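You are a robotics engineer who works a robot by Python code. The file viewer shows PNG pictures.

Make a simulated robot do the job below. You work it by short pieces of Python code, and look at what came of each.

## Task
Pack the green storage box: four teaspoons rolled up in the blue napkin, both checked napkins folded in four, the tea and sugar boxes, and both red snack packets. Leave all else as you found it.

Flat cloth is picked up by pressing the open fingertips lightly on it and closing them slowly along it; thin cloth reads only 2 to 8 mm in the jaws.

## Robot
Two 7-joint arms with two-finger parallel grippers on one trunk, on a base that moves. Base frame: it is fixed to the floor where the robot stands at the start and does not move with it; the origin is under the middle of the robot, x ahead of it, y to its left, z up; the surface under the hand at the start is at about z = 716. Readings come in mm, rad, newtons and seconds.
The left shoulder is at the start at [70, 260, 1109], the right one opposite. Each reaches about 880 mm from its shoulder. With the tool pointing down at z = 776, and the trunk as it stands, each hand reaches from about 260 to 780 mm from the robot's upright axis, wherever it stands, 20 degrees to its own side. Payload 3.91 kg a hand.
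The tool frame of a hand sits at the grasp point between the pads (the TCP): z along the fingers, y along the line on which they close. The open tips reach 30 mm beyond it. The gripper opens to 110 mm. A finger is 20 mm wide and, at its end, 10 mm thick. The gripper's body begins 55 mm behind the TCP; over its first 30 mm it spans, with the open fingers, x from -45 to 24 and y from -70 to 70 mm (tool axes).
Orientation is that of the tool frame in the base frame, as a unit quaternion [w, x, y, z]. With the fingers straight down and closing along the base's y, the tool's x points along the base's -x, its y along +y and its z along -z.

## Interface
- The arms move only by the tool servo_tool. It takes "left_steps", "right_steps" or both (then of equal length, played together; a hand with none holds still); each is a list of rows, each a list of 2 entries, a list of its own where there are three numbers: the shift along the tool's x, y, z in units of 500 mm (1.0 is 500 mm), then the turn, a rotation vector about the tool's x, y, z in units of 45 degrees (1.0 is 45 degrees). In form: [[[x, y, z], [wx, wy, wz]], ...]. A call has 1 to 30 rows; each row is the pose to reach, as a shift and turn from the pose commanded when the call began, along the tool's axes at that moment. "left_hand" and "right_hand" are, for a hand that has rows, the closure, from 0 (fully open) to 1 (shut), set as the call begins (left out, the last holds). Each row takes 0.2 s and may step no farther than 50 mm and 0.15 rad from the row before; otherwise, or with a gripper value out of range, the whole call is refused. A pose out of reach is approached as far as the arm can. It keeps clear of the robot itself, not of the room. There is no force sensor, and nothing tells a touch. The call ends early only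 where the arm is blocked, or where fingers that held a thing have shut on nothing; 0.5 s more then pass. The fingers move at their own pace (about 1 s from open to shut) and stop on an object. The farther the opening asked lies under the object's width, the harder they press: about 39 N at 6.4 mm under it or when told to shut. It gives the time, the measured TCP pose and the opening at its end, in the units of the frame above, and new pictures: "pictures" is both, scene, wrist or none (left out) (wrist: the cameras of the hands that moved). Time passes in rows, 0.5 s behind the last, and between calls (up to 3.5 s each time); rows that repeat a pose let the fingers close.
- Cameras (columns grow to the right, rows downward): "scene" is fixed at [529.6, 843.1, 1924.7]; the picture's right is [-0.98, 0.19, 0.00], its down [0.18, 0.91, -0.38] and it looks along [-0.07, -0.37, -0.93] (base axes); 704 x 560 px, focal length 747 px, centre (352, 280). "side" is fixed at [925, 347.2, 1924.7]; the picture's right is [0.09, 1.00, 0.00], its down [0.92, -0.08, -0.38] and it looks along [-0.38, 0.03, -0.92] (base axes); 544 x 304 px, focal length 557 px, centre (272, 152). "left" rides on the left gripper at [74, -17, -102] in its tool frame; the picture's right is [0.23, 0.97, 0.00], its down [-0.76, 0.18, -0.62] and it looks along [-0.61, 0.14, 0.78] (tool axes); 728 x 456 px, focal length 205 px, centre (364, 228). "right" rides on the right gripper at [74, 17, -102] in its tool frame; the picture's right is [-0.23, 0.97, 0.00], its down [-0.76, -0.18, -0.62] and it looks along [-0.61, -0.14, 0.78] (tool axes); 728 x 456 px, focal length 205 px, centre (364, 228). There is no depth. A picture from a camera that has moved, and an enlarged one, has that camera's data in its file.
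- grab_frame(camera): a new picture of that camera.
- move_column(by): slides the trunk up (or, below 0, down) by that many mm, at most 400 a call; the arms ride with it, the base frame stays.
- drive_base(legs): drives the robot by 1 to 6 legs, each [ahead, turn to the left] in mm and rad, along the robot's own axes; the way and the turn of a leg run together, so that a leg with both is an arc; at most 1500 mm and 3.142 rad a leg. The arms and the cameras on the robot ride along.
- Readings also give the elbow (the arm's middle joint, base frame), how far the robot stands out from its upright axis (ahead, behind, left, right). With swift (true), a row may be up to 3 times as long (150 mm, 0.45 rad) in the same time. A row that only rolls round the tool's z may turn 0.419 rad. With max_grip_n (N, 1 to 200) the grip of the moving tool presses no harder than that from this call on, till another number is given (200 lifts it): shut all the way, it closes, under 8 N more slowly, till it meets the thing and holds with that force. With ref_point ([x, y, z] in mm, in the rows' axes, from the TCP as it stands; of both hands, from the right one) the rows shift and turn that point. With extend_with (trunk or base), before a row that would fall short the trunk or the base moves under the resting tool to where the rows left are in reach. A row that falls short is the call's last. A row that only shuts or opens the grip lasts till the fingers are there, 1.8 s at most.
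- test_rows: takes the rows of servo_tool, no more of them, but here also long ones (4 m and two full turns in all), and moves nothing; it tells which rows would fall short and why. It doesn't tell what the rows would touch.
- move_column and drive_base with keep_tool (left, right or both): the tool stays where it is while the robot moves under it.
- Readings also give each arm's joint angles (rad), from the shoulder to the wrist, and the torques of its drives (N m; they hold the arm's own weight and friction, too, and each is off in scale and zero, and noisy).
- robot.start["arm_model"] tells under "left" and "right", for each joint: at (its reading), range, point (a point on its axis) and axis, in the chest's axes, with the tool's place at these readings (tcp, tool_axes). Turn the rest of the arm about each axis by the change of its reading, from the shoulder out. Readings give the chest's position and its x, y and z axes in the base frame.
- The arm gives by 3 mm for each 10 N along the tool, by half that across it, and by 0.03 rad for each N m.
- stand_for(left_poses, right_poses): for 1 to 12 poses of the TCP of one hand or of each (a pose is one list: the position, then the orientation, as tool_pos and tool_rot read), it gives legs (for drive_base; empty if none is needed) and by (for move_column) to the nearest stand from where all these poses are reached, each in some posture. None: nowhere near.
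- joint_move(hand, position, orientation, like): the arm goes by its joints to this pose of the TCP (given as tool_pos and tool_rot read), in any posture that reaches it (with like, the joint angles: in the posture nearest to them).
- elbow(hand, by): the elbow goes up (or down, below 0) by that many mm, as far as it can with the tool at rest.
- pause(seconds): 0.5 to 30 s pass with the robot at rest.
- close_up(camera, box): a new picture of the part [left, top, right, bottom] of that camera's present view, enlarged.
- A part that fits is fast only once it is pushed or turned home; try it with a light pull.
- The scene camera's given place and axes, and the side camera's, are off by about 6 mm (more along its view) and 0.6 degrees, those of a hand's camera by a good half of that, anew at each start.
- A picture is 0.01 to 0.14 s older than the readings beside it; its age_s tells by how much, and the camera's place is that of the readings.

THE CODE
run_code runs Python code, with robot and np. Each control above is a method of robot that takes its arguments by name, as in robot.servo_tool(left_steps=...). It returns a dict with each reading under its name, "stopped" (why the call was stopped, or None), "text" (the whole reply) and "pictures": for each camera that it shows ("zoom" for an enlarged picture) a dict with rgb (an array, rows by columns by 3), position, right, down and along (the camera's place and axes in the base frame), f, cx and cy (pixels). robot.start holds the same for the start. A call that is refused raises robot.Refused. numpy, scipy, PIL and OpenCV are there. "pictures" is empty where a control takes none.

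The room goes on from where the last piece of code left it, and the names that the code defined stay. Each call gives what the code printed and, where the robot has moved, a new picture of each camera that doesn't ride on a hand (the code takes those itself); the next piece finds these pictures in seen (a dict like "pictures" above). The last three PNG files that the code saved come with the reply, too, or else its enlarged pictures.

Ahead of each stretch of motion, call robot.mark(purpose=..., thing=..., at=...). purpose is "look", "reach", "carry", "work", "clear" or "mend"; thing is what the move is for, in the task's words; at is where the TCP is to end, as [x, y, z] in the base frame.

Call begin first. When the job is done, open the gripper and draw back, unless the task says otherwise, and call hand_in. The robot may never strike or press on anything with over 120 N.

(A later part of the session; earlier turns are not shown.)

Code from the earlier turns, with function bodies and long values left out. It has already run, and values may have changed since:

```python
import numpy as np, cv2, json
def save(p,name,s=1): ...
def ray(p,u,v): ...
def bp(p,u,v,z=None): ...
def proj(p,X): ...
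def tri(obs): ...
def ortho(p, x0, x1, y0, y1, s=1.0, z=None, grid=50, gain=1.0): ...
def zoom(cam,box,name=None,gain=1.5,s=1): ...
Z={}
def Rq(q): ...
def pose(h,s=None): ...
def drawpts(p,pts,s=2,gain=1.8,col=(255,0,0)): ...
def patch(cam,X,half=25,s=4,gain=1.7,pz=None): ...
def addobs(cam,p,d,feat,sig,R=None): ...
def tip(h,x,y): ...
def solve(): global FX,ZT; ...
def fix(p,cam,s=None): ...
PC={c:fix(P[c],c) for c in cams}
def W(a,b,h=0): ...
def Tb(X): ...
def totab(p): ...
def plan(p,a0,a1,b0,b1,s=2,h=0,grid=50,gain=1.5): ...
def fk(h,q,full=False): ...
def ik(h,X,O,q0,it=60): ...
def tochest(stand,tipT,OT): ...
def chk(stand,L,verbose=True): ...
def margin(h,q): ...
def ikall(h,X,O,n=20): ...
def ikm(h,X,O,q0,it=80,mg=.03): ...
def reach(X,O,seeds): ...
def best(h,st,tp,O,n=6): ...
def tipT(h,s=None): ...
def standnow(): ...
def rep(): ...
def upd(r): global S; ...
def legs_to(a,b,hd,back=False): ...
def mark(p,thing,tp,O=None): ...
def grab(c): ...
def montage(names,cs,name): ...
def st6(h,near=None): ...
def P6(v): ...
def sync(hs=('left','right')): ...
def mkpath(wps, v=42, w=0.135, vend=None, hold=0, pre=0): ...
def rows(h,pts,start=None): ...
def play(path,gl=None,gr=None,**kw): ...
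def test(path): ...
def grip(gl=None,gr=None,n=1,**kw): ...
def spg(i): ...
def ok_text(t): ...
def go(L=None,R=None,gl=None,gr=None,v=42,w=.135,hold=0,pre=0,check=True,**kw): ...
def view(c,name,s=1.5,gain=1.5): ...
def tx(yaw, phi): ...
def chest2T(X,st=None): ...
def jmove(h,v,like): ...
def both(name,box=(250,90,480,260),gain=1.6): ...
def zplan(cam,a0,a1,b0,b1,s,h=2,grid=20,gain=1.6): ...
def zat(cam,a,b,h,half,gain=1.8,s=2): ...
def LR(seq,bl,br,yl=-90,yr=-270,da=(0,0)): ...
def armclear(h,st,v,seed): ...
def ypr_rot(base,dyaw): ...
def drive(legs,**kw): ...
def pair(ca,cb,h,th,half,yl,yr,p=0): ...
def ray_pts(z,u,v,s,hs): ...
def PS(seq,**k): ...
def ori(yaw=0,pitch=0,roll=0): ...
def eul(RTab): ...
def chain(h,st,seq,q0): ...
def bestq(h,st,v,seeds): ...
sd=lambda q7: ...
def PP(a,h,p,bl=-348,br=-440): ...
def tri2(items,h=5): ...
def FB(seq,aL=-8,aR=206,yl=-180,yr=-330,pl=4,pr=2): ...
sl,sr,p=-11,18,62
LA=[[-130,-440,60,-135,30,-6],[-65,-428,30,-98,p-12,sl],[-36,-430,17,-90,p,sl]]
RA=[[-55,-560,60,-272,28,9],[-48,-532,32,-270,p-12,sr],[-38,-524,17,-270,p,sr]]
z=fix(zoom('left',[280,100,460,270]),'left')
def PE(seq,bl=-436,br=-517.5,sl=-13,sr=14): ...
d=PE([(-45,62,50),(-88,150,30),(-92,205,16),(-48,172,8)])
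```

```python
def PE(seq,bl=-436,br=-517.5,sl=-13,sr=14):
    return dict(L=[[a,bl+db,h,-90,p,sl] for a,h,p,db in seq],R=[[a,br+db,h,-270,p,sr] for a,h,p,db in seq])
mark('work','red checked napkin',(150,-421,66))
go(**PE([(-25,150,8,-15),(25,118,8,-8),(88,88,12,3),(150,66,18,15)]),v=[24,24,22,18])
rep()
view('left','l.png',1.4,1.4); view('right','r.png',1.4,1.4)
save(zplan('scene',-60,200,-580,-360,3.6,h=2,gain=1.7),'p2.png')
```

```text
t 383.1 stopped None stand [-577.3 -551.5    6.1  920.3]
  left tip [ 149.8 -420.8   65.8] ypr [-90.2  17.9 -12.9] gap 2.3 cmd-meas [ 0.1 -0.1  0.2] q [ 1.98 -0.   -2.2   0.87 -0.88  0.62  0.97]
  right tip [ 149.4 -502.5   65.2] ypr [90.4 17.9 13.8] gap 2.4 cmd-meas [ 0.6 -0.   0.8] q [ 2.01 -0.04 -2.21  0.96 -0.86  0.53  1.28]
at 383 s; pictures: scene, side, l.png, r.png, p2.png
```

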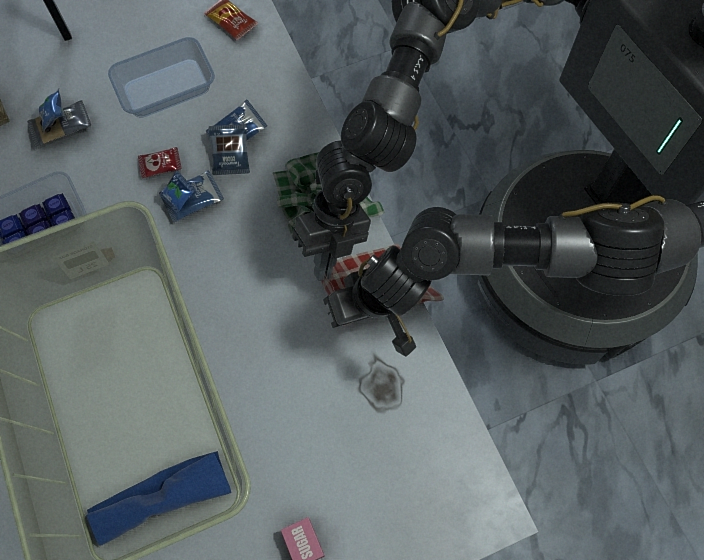

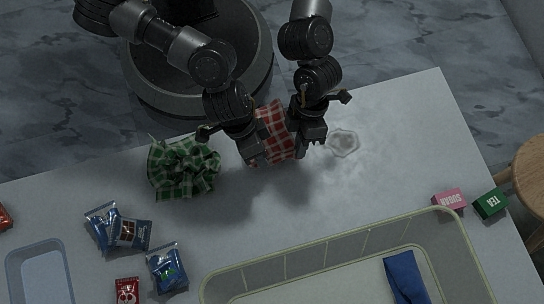

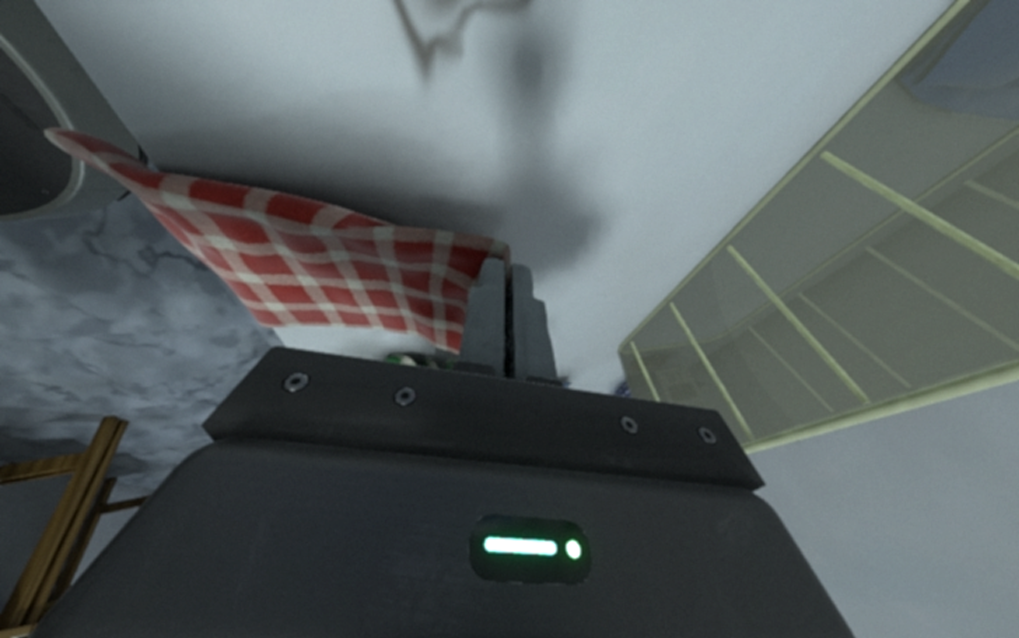

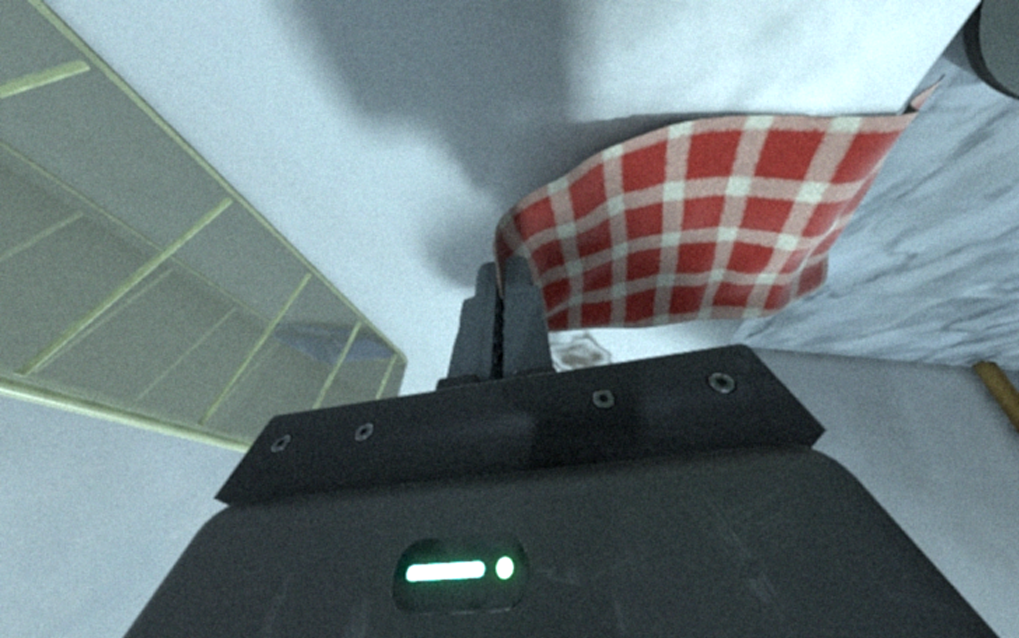

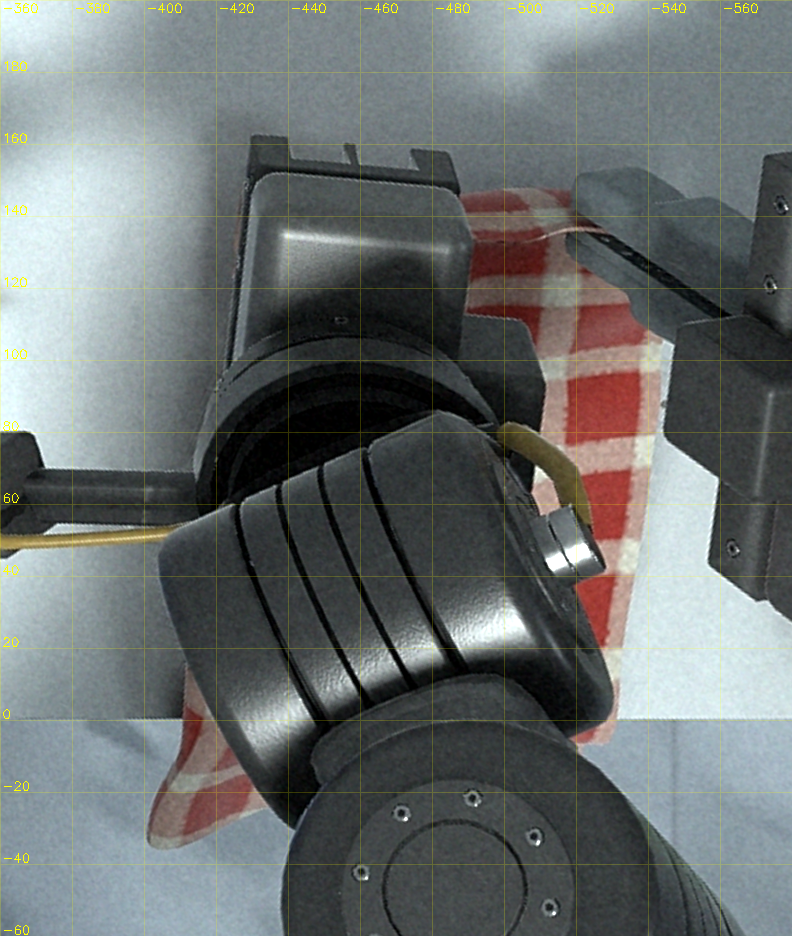

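```python
save(zplan('right',-60,140,-580,-380,4.4,h=3,gain=1.5),'p1.png')
save(zplan('side',-60,140,-580,-380,4.4,h=3,gain=1.7),'p2.png')
save(zplan('left',-60,140,-580,-380,4.4,h=3,gain=1.5),'p3.png')
print(Tb(PC['left']['position']),Tb(PC['right']['position']),Tb(PC['side']['position']),Tb(PC['scene']['position']))
```

```text
[ 101.21227591 -317.75808425  164.43216619] [ 101.27125312 -602.85062624  159.62607248] [ 577.7819239  -613.06974472 1208.98868855] [ 289.67176116  -40.63725189 1212.79562166]
at 383 s; pictures: p1.png, p2.png, p3.png
```

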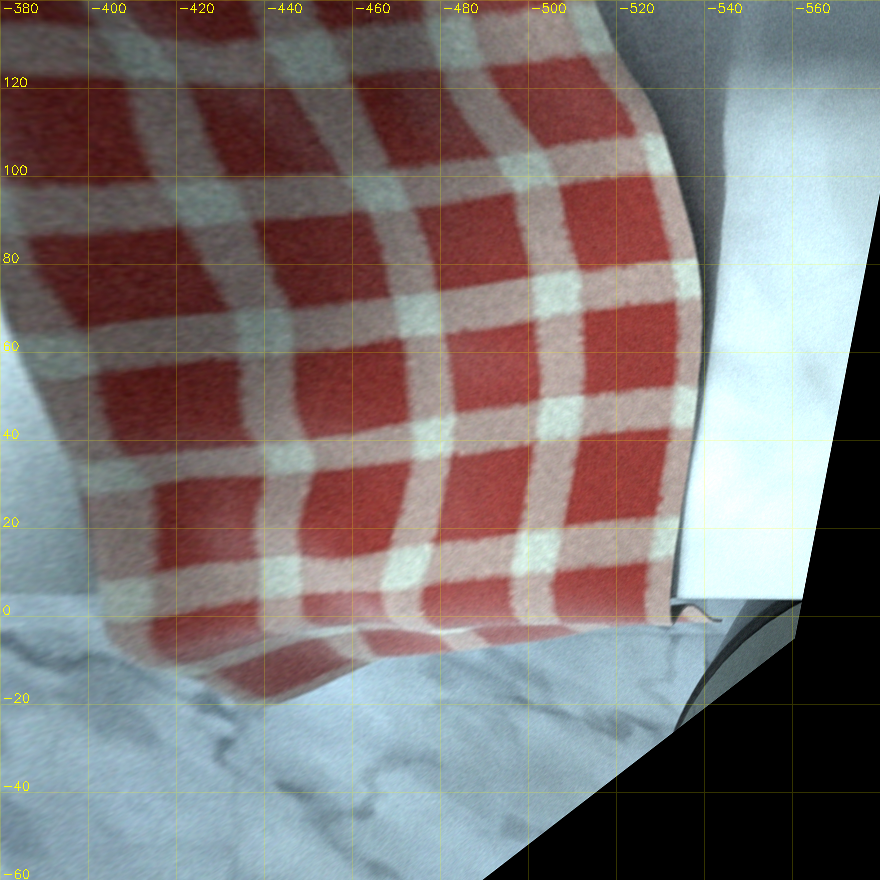

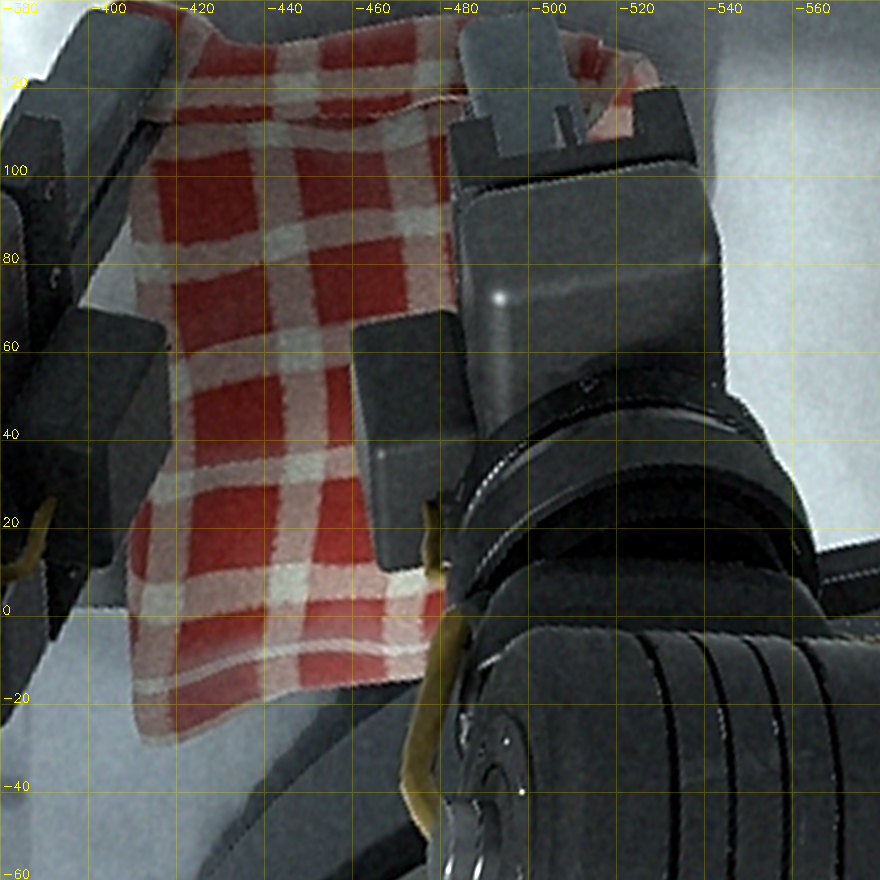

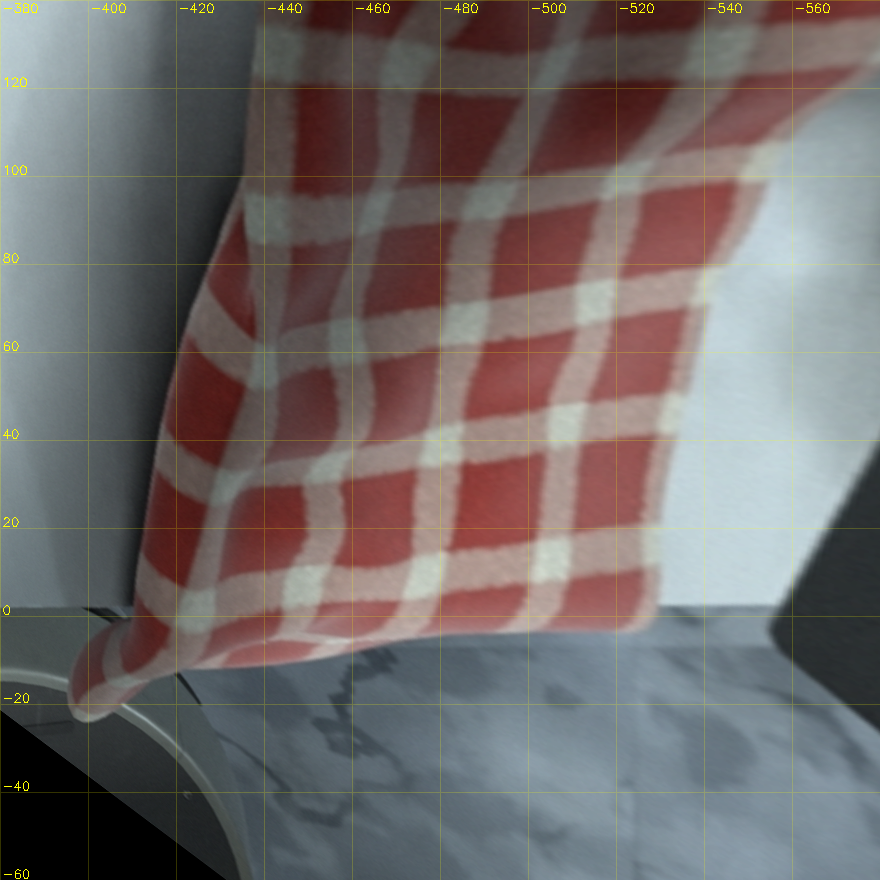

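```python
go(L=[[168,-424,86,-93,21,-13]],R=[[160,-505,78,-273,21,14]],v=12)
rep()
save(zplan('right',-60,140,-580,-380,4.4,h=3,gain=1.5),'p1.png')
save(zplan('side',-60,140,-580,-380,4.4,h=3,gain=1.7),'p2.png')
save(zplan('left',-60,140,-580,-380,4.4,h=3,gain=1.5),'p3.png')
```

```text
t 384.9 stopped None stand [-577.3 -551.3    6.1  920.3]
  left tip [ 168.1 -423.4   85.4] ypr [-92.9  21.3 -13. ] gap 2.3 cmd-meas [ 0.1 -0.6  0.7] q [ 1.99 -0.04 -2.22  0.8  -0.85  0.64  0.92]
  right tip [ 159.4 -505.1   76.8] ypr [87.2 21.  14. ] gap 2.4 cmd-meas [0.6 0.1 1.2] q [ 2.02 -0.03 -2.19  0.97 -0.87  0.48  1.32]
at 385 s; pictures: scene, side, p1.png, p2.png, p3.png
```

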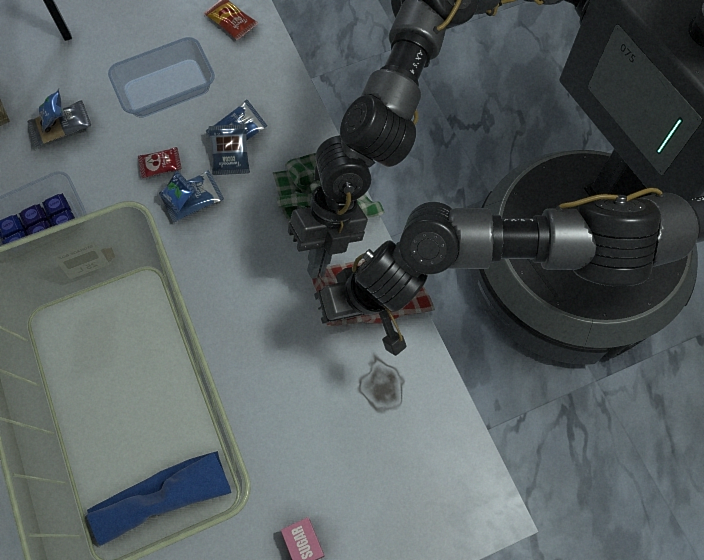

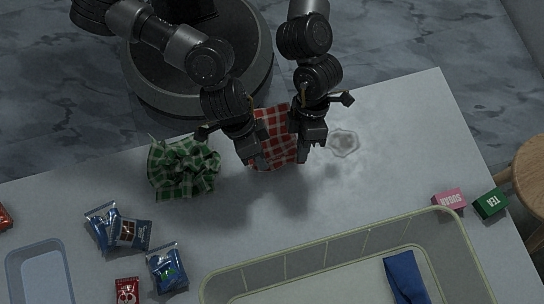

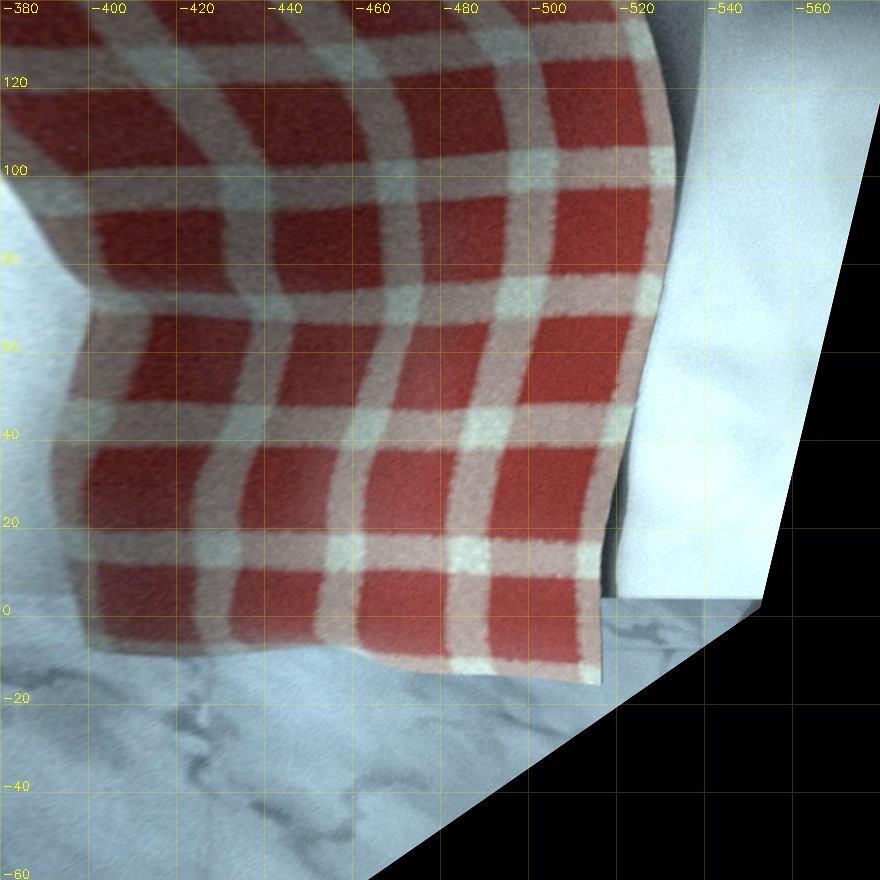

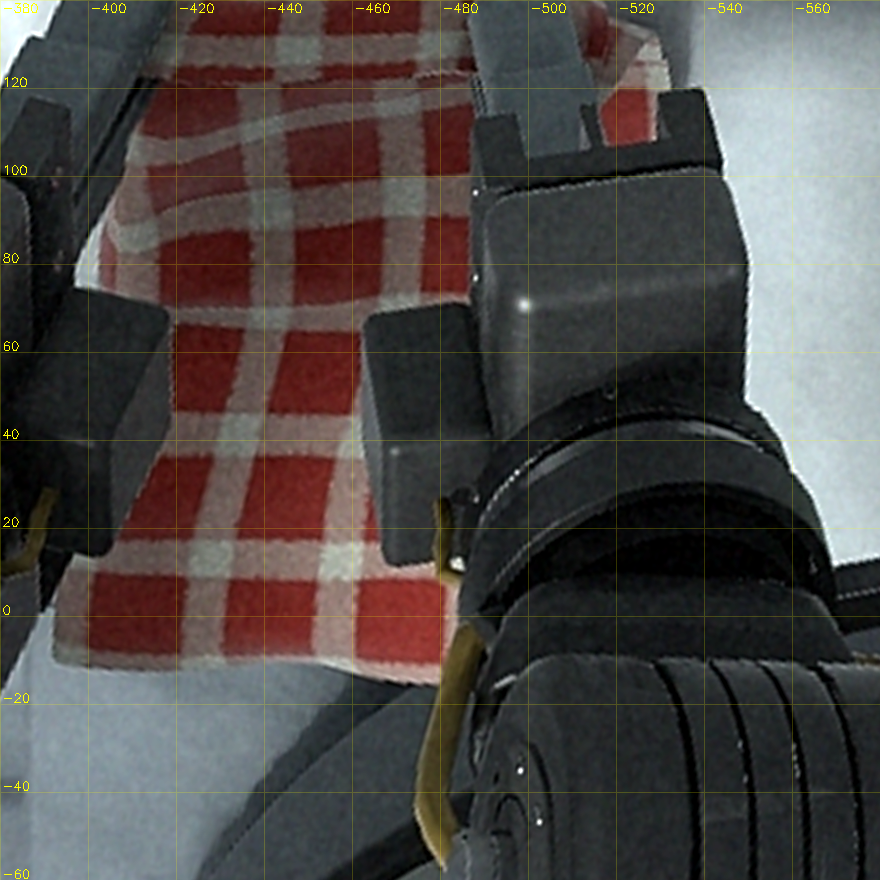

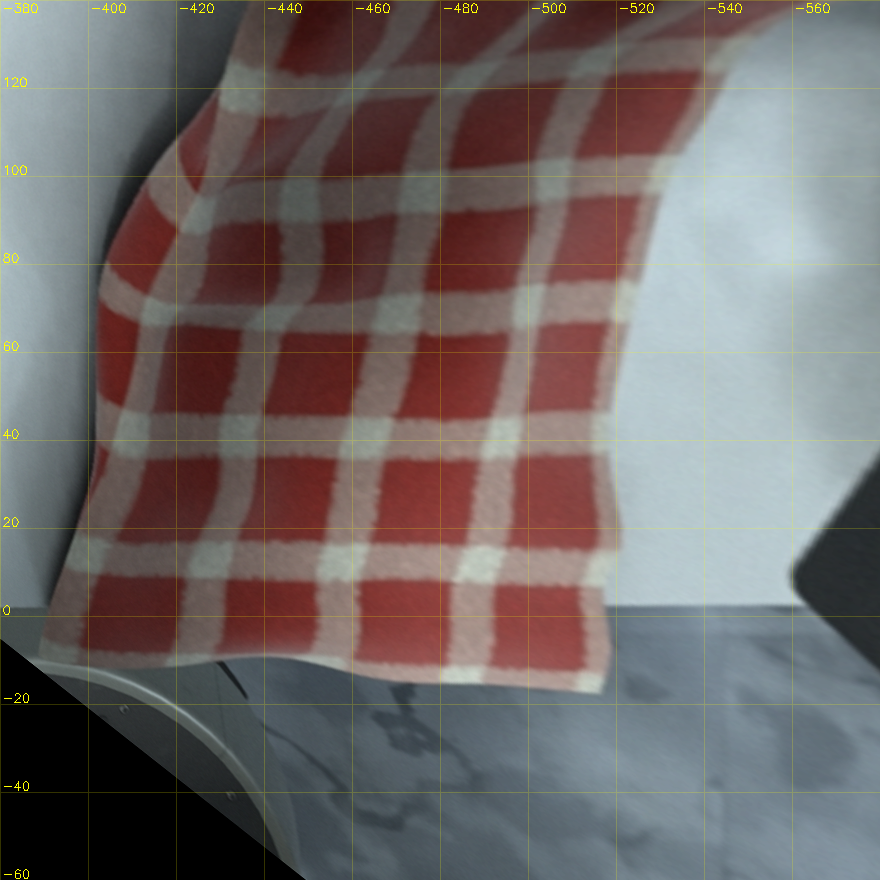

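```python
seq=[(120,104,26,0.0),(70,88,38,.4),(28,50,52,.8),(5,15,60,1)]
d=dict(L=[[a,-422+12*t,h,-90,p,-13+2*t] for a,h,p,t in seq],R=[[a,-503.5+12*t,h,-270,p,14+6*t] for a,h,p,t in seq])
go(**d,check='only')
go(L=d['L']+[[-34,-403,16,-90,60,-11],[-4,-408,3,-90,60,-11]],R=d['R']+[[-34,-503,16,-270,60,20],[-4,-499,3,-270,60,20]],check='only')
```

```text
7 every row is in reach
9 every row is in reach
at 385 s; pictures: scene, side
```

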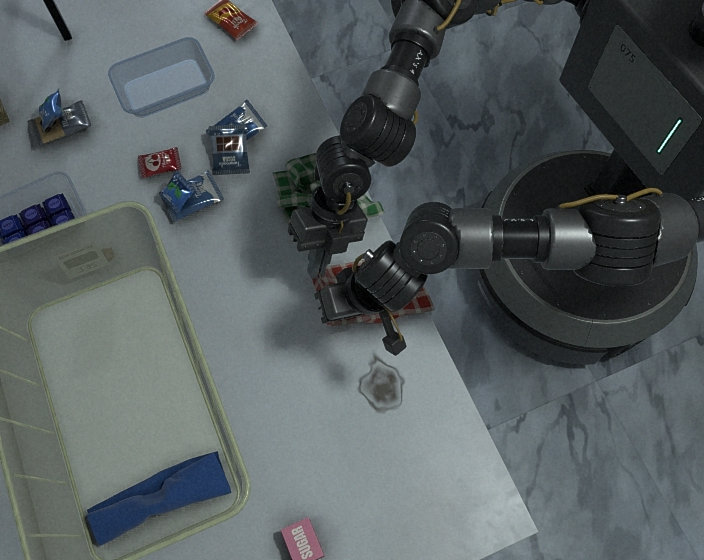

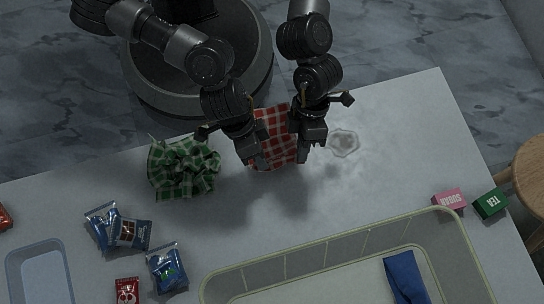

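```python
mark('work','red checked napkin',(5,-410,15))
go(L=d['L'][:3],R=d['R'][:3],v=20)
rep()
save(zplan('scene',-60,160,-560,-360,4,h=3,gain=1.7),'p1.png')
view('left','l.png',1.4,1.4); view('right','r.png',1.4,1.4)
```

```text
t 387.6 stopped None stand [-577.3 -551.2    6.1  920.7]
  left tip [  27.8 -412.1   49.6] ypr [-90.   52.  -11.8] gap 2.3 cmd-meas [ 0.2 -0.5  0.4] q [ 2.06  0.34 -2.12  2.08 -0.77 -0.66  1.4 ]
  right tip [  27.2 -494.    49.5] ypr [90.3 51.7 19. ] gap 2.4 cmd-meas [0.7 0.2 0.4] q [ 2.12  0.06 -2.16  2.01 -0.87 -0.66  1.83]
at 388 s; pictures: scene, side, p1.png, l.png, r.png
```

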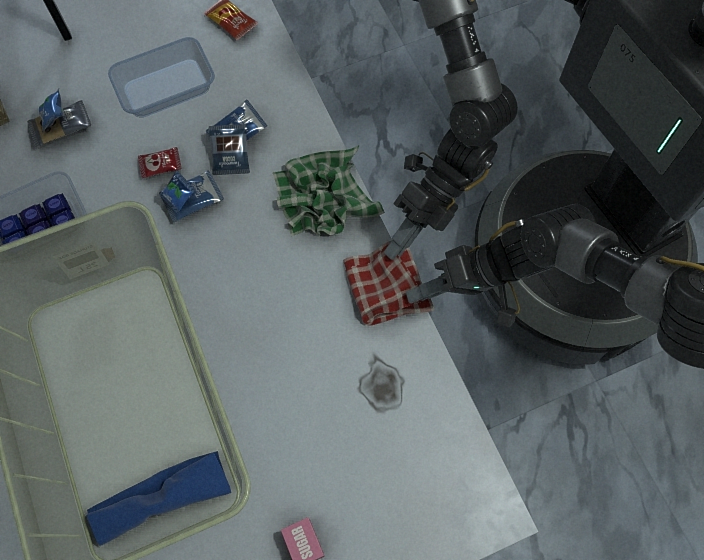

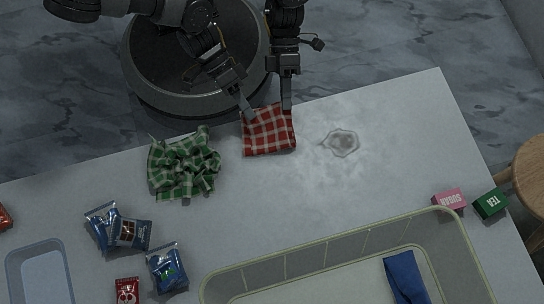

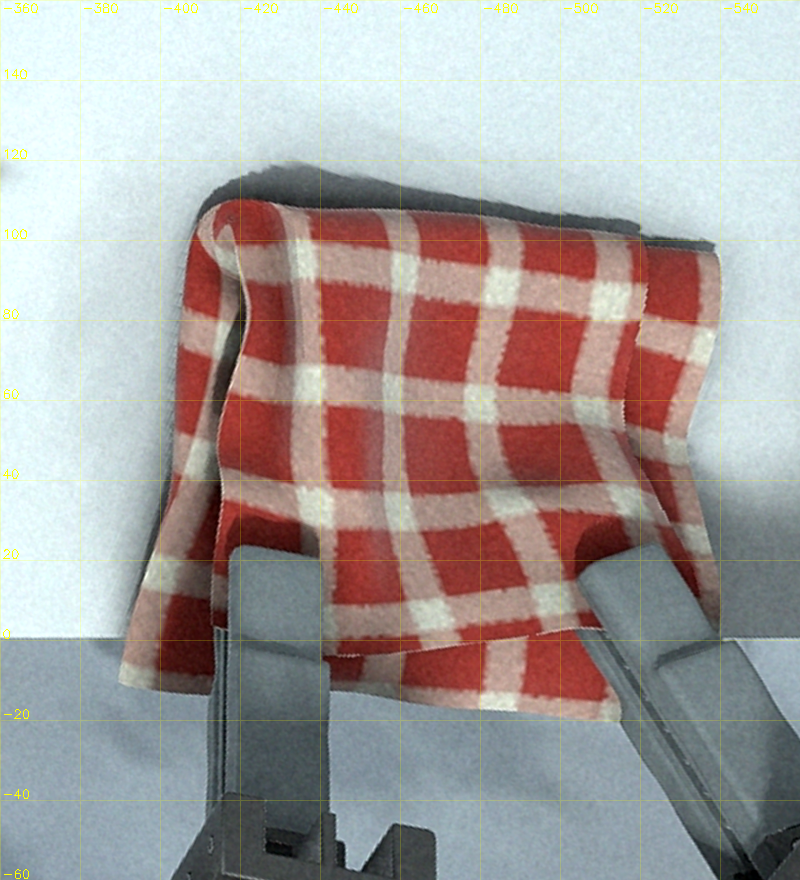

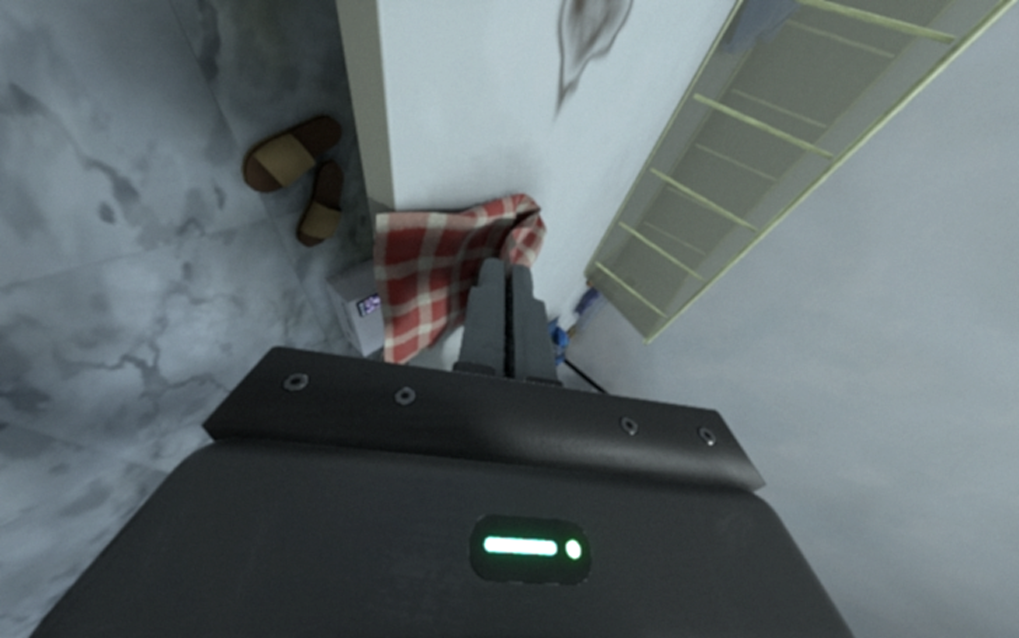

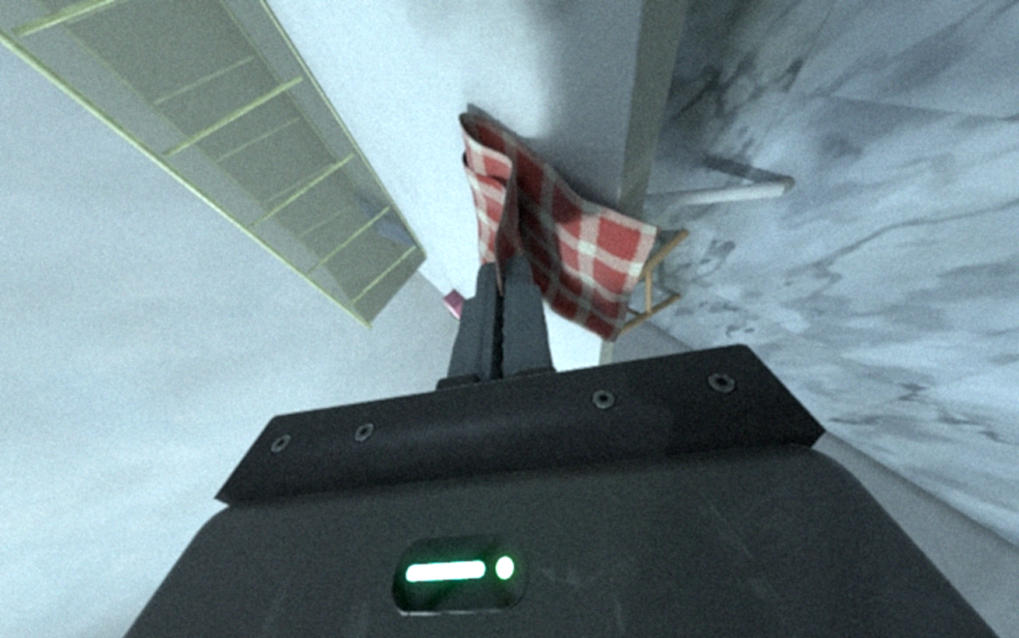

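```python
go(L=[[8,-407,14,-90,60,-11]],R=[[-1,-488.5,14,-270,60,20]],v=14)
grip(gr=14)
mark('reach','red checked napkin',(-4,-499,3))
go(R=[[-22,-495,17,-270,60,20],[-38,-505,19,-270,60,20]],v=16)
grip(gr=48)
rep()
save(zplan('scene',-60,160,-560,-360,4,h=3,gain=1.7),'p1.png')
z=fix(zoom('right',[270,80,470,260]),'right'); save(np.clip(z['rgb']*1.5,0,255).astype('u1'),'p3.png',1.7)
z=fix(zoom('left',[270,100,470,280]),'left'); save(np.clip(z['rgb']*1.5,0,255).astype('u1'),'p2.png',1.5)
```

```text
t 391.7 stopped None stand [-577.3 -551.2    6.1  920. ]
  left tip [   7.7 -406.7   13.5] ypr [-90.2  60.1 -11.1] gap 2.3 cmd-meas [ 0.3 -0.4  0.5] q [ 1.96  0.32 -2.2   2.19 -0.74 -1.    1.42]
  right tip [ -38.6 -505.2   18.6] ypr [90.1 59.9 20.2] gap 48.4 cmd-meas [0.5 0.3 0.4] q [ 2.08 -0.2  -2.24  2.26 -1.33 -0.96  2.52]
at 392 s; pictures: scene, side, p1.png, p3.png, p2.png
```

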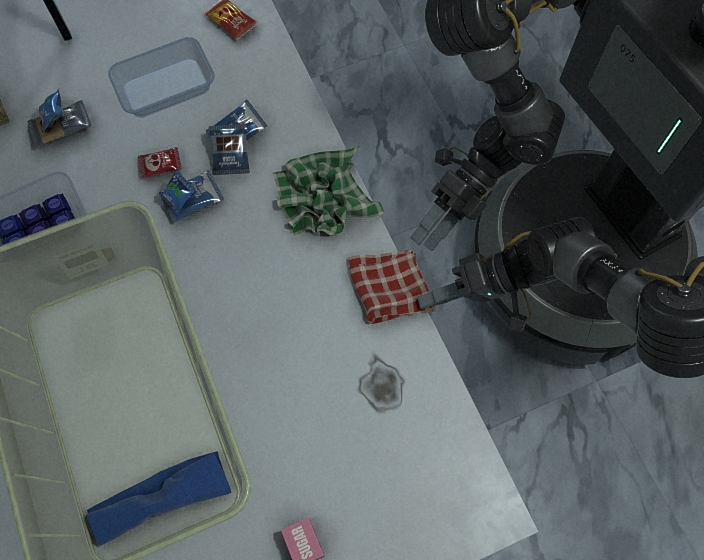

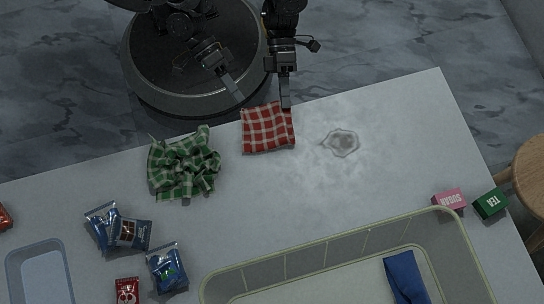

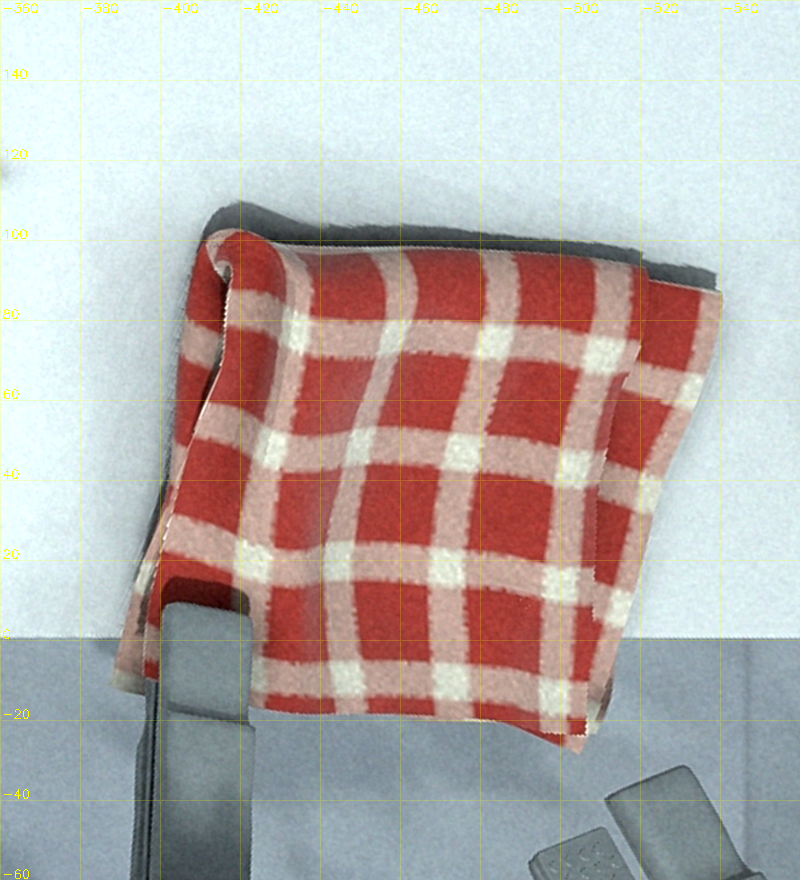

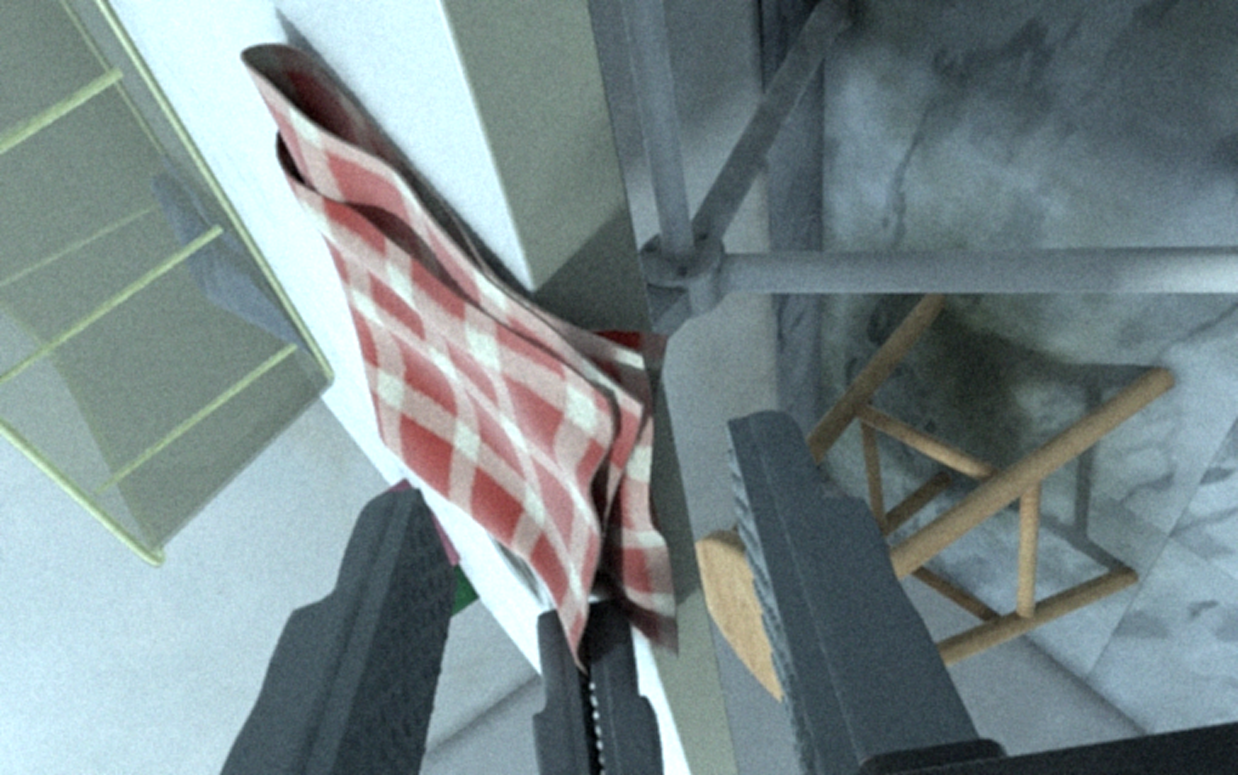

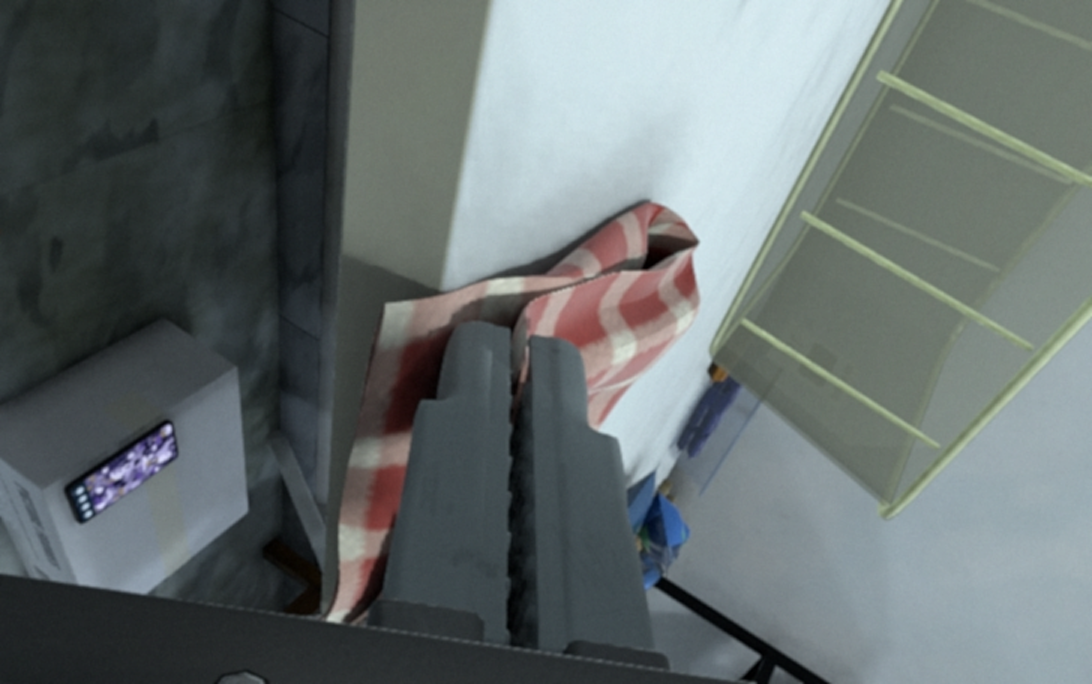

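```python
zr=fix(zoom('right',[340,140,420,220]),'right'); save(np.clip(zr['rgb']*1.6,0,255).astype('u1'),'p3.png',1.5)
save(zat('scene',-15,-505,-5,40,1.8,1.2),'p1.png'); zs=Z['scene']
save(zat('side',-15,-505,-5,45,1.8,1.5),'p2.png'); zd=Z['side']
```

```text
at 392 s; pictures: p3.png, p1.png, p2.png
```

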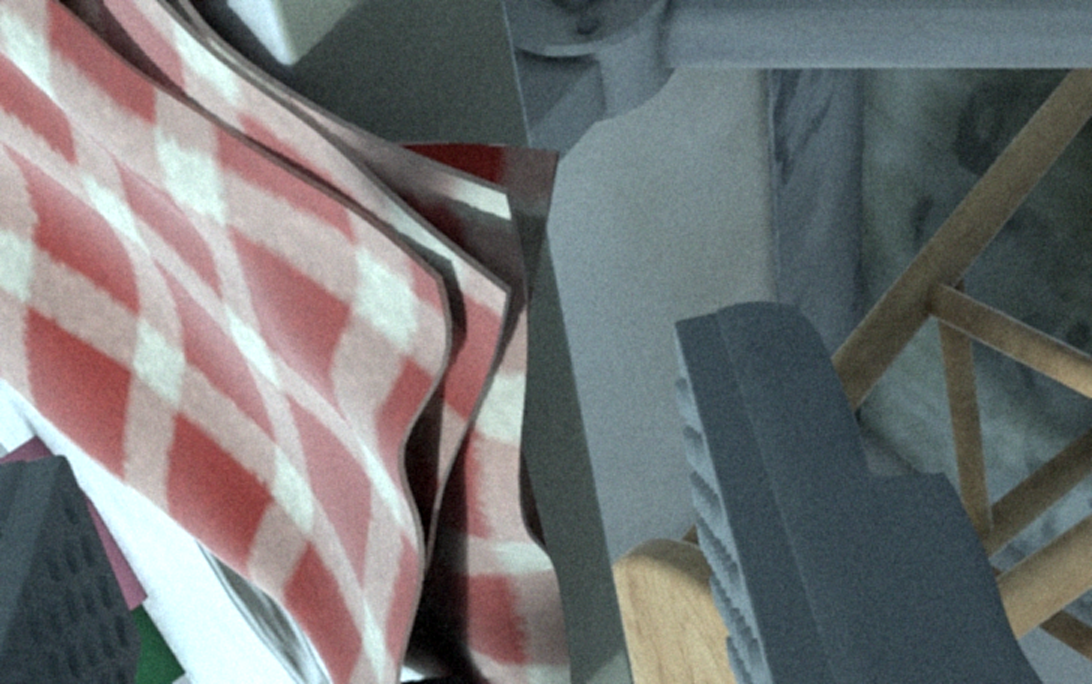

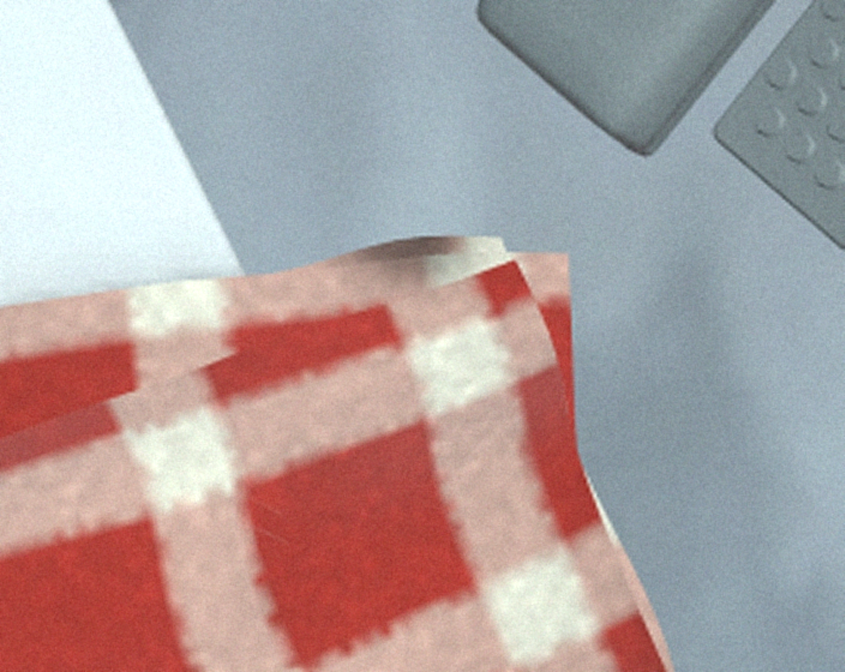

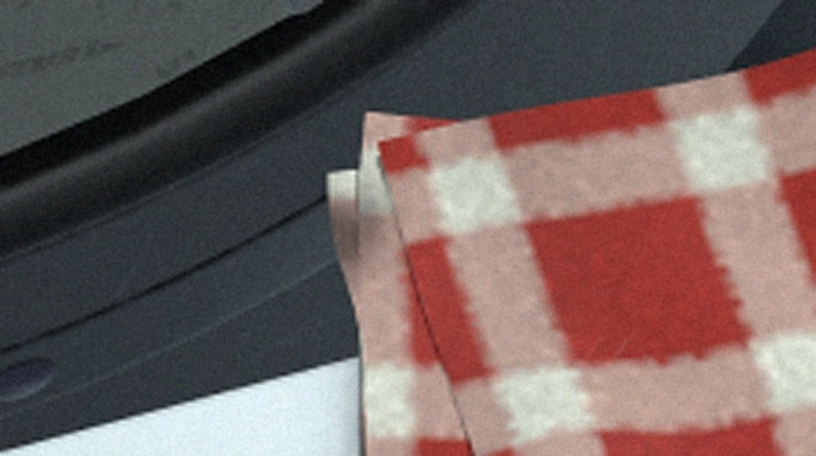

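```python
for nm,a,b,c in [('L1',(440,275),(515,260),(379,142)),('L2',(507,290),(568,254),(367,112)),('L3',(507,187),(502,238),(328,173))]:
    X,e=tri([(zr,a[0]/1.5,a[1]/1.5),(zs,b[0]/1.2,b[1]/1.2),(zd,c[0]/1.5,c[1]/1.5)]); print(nm,Tb(X).round(1),np.round(e,1))
o=Tb(zr['position']); dd=Tb(np.array(zr['position'])+ray(zr,558/1.5,152/1.5))-o
print([ (o+dd*(b-o[1])/dd[1]).round(1) for b in(-520,-514,-508,-502)])
```

```text
L1 [ -22.9 -507.1    2.5] [1.7 1.  0.8]
L2 [ -28.6 -506.9   -0.7] [1.6 1.  0.6]
L3 [ -24.6 -512.8   -5. ] [1.8 1.2 0.7]
[array([ -29.3, -520. ,   -7.2]), array([ -23.2, -514. ,  -10.8]), array([ -17.1, -508. ,  -14.4]), array([ -11.1, -502. ,  -18. ])]
at 392 s; pictures: none, as the robot has not moved
```

```python
go(R=[[-30,-503,3,-270,60,20],[-10,-498,0,-270,60,20],[5,-494,3,-270,60,20]],gr=50,v=14)
go(R=[[0,-495,3,-270,60,20]],gr=28,v=14,pre=0,check=False)
go(R=[[-5,-496,3,-270,60,20]],v=14,check=False)
grip(gr=0,max_grip_n=15)
rep()
z=fix(zoom('right',[290,100,450,250]),'right'); save(np.clip(z['rgb']*1.5,0,255).astype('u1'),'p3.png',1.7)
save(zplan('scene',-60,160,-560,-360,4,h=3,gain=1.7),'p1.png')
```

```text
t 396.5 stopped None stand [-577.7 -551.2    6.1  921. ]
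  left tip [   7.3 -406.7   13.6] ypr [-90.2  60.1 -11.1] gap 2.3 cmd-meas [ 0.7 -0.3  0.4] q [ 1.96  0.32 -2.2   2.18 -0.73 -1.    1.42]
  right tip [  -4.8 -495.9    4.2] ypr [90.3 59.9 20.2] gap 4.0 cmd-meas [-0.2  0.  -1.2] q [ 2.   -0.09 -2.22  2.12 -1.13 -1.    2.16]
at 397 s; pictures: scene, side, p3.png, p1.png
```

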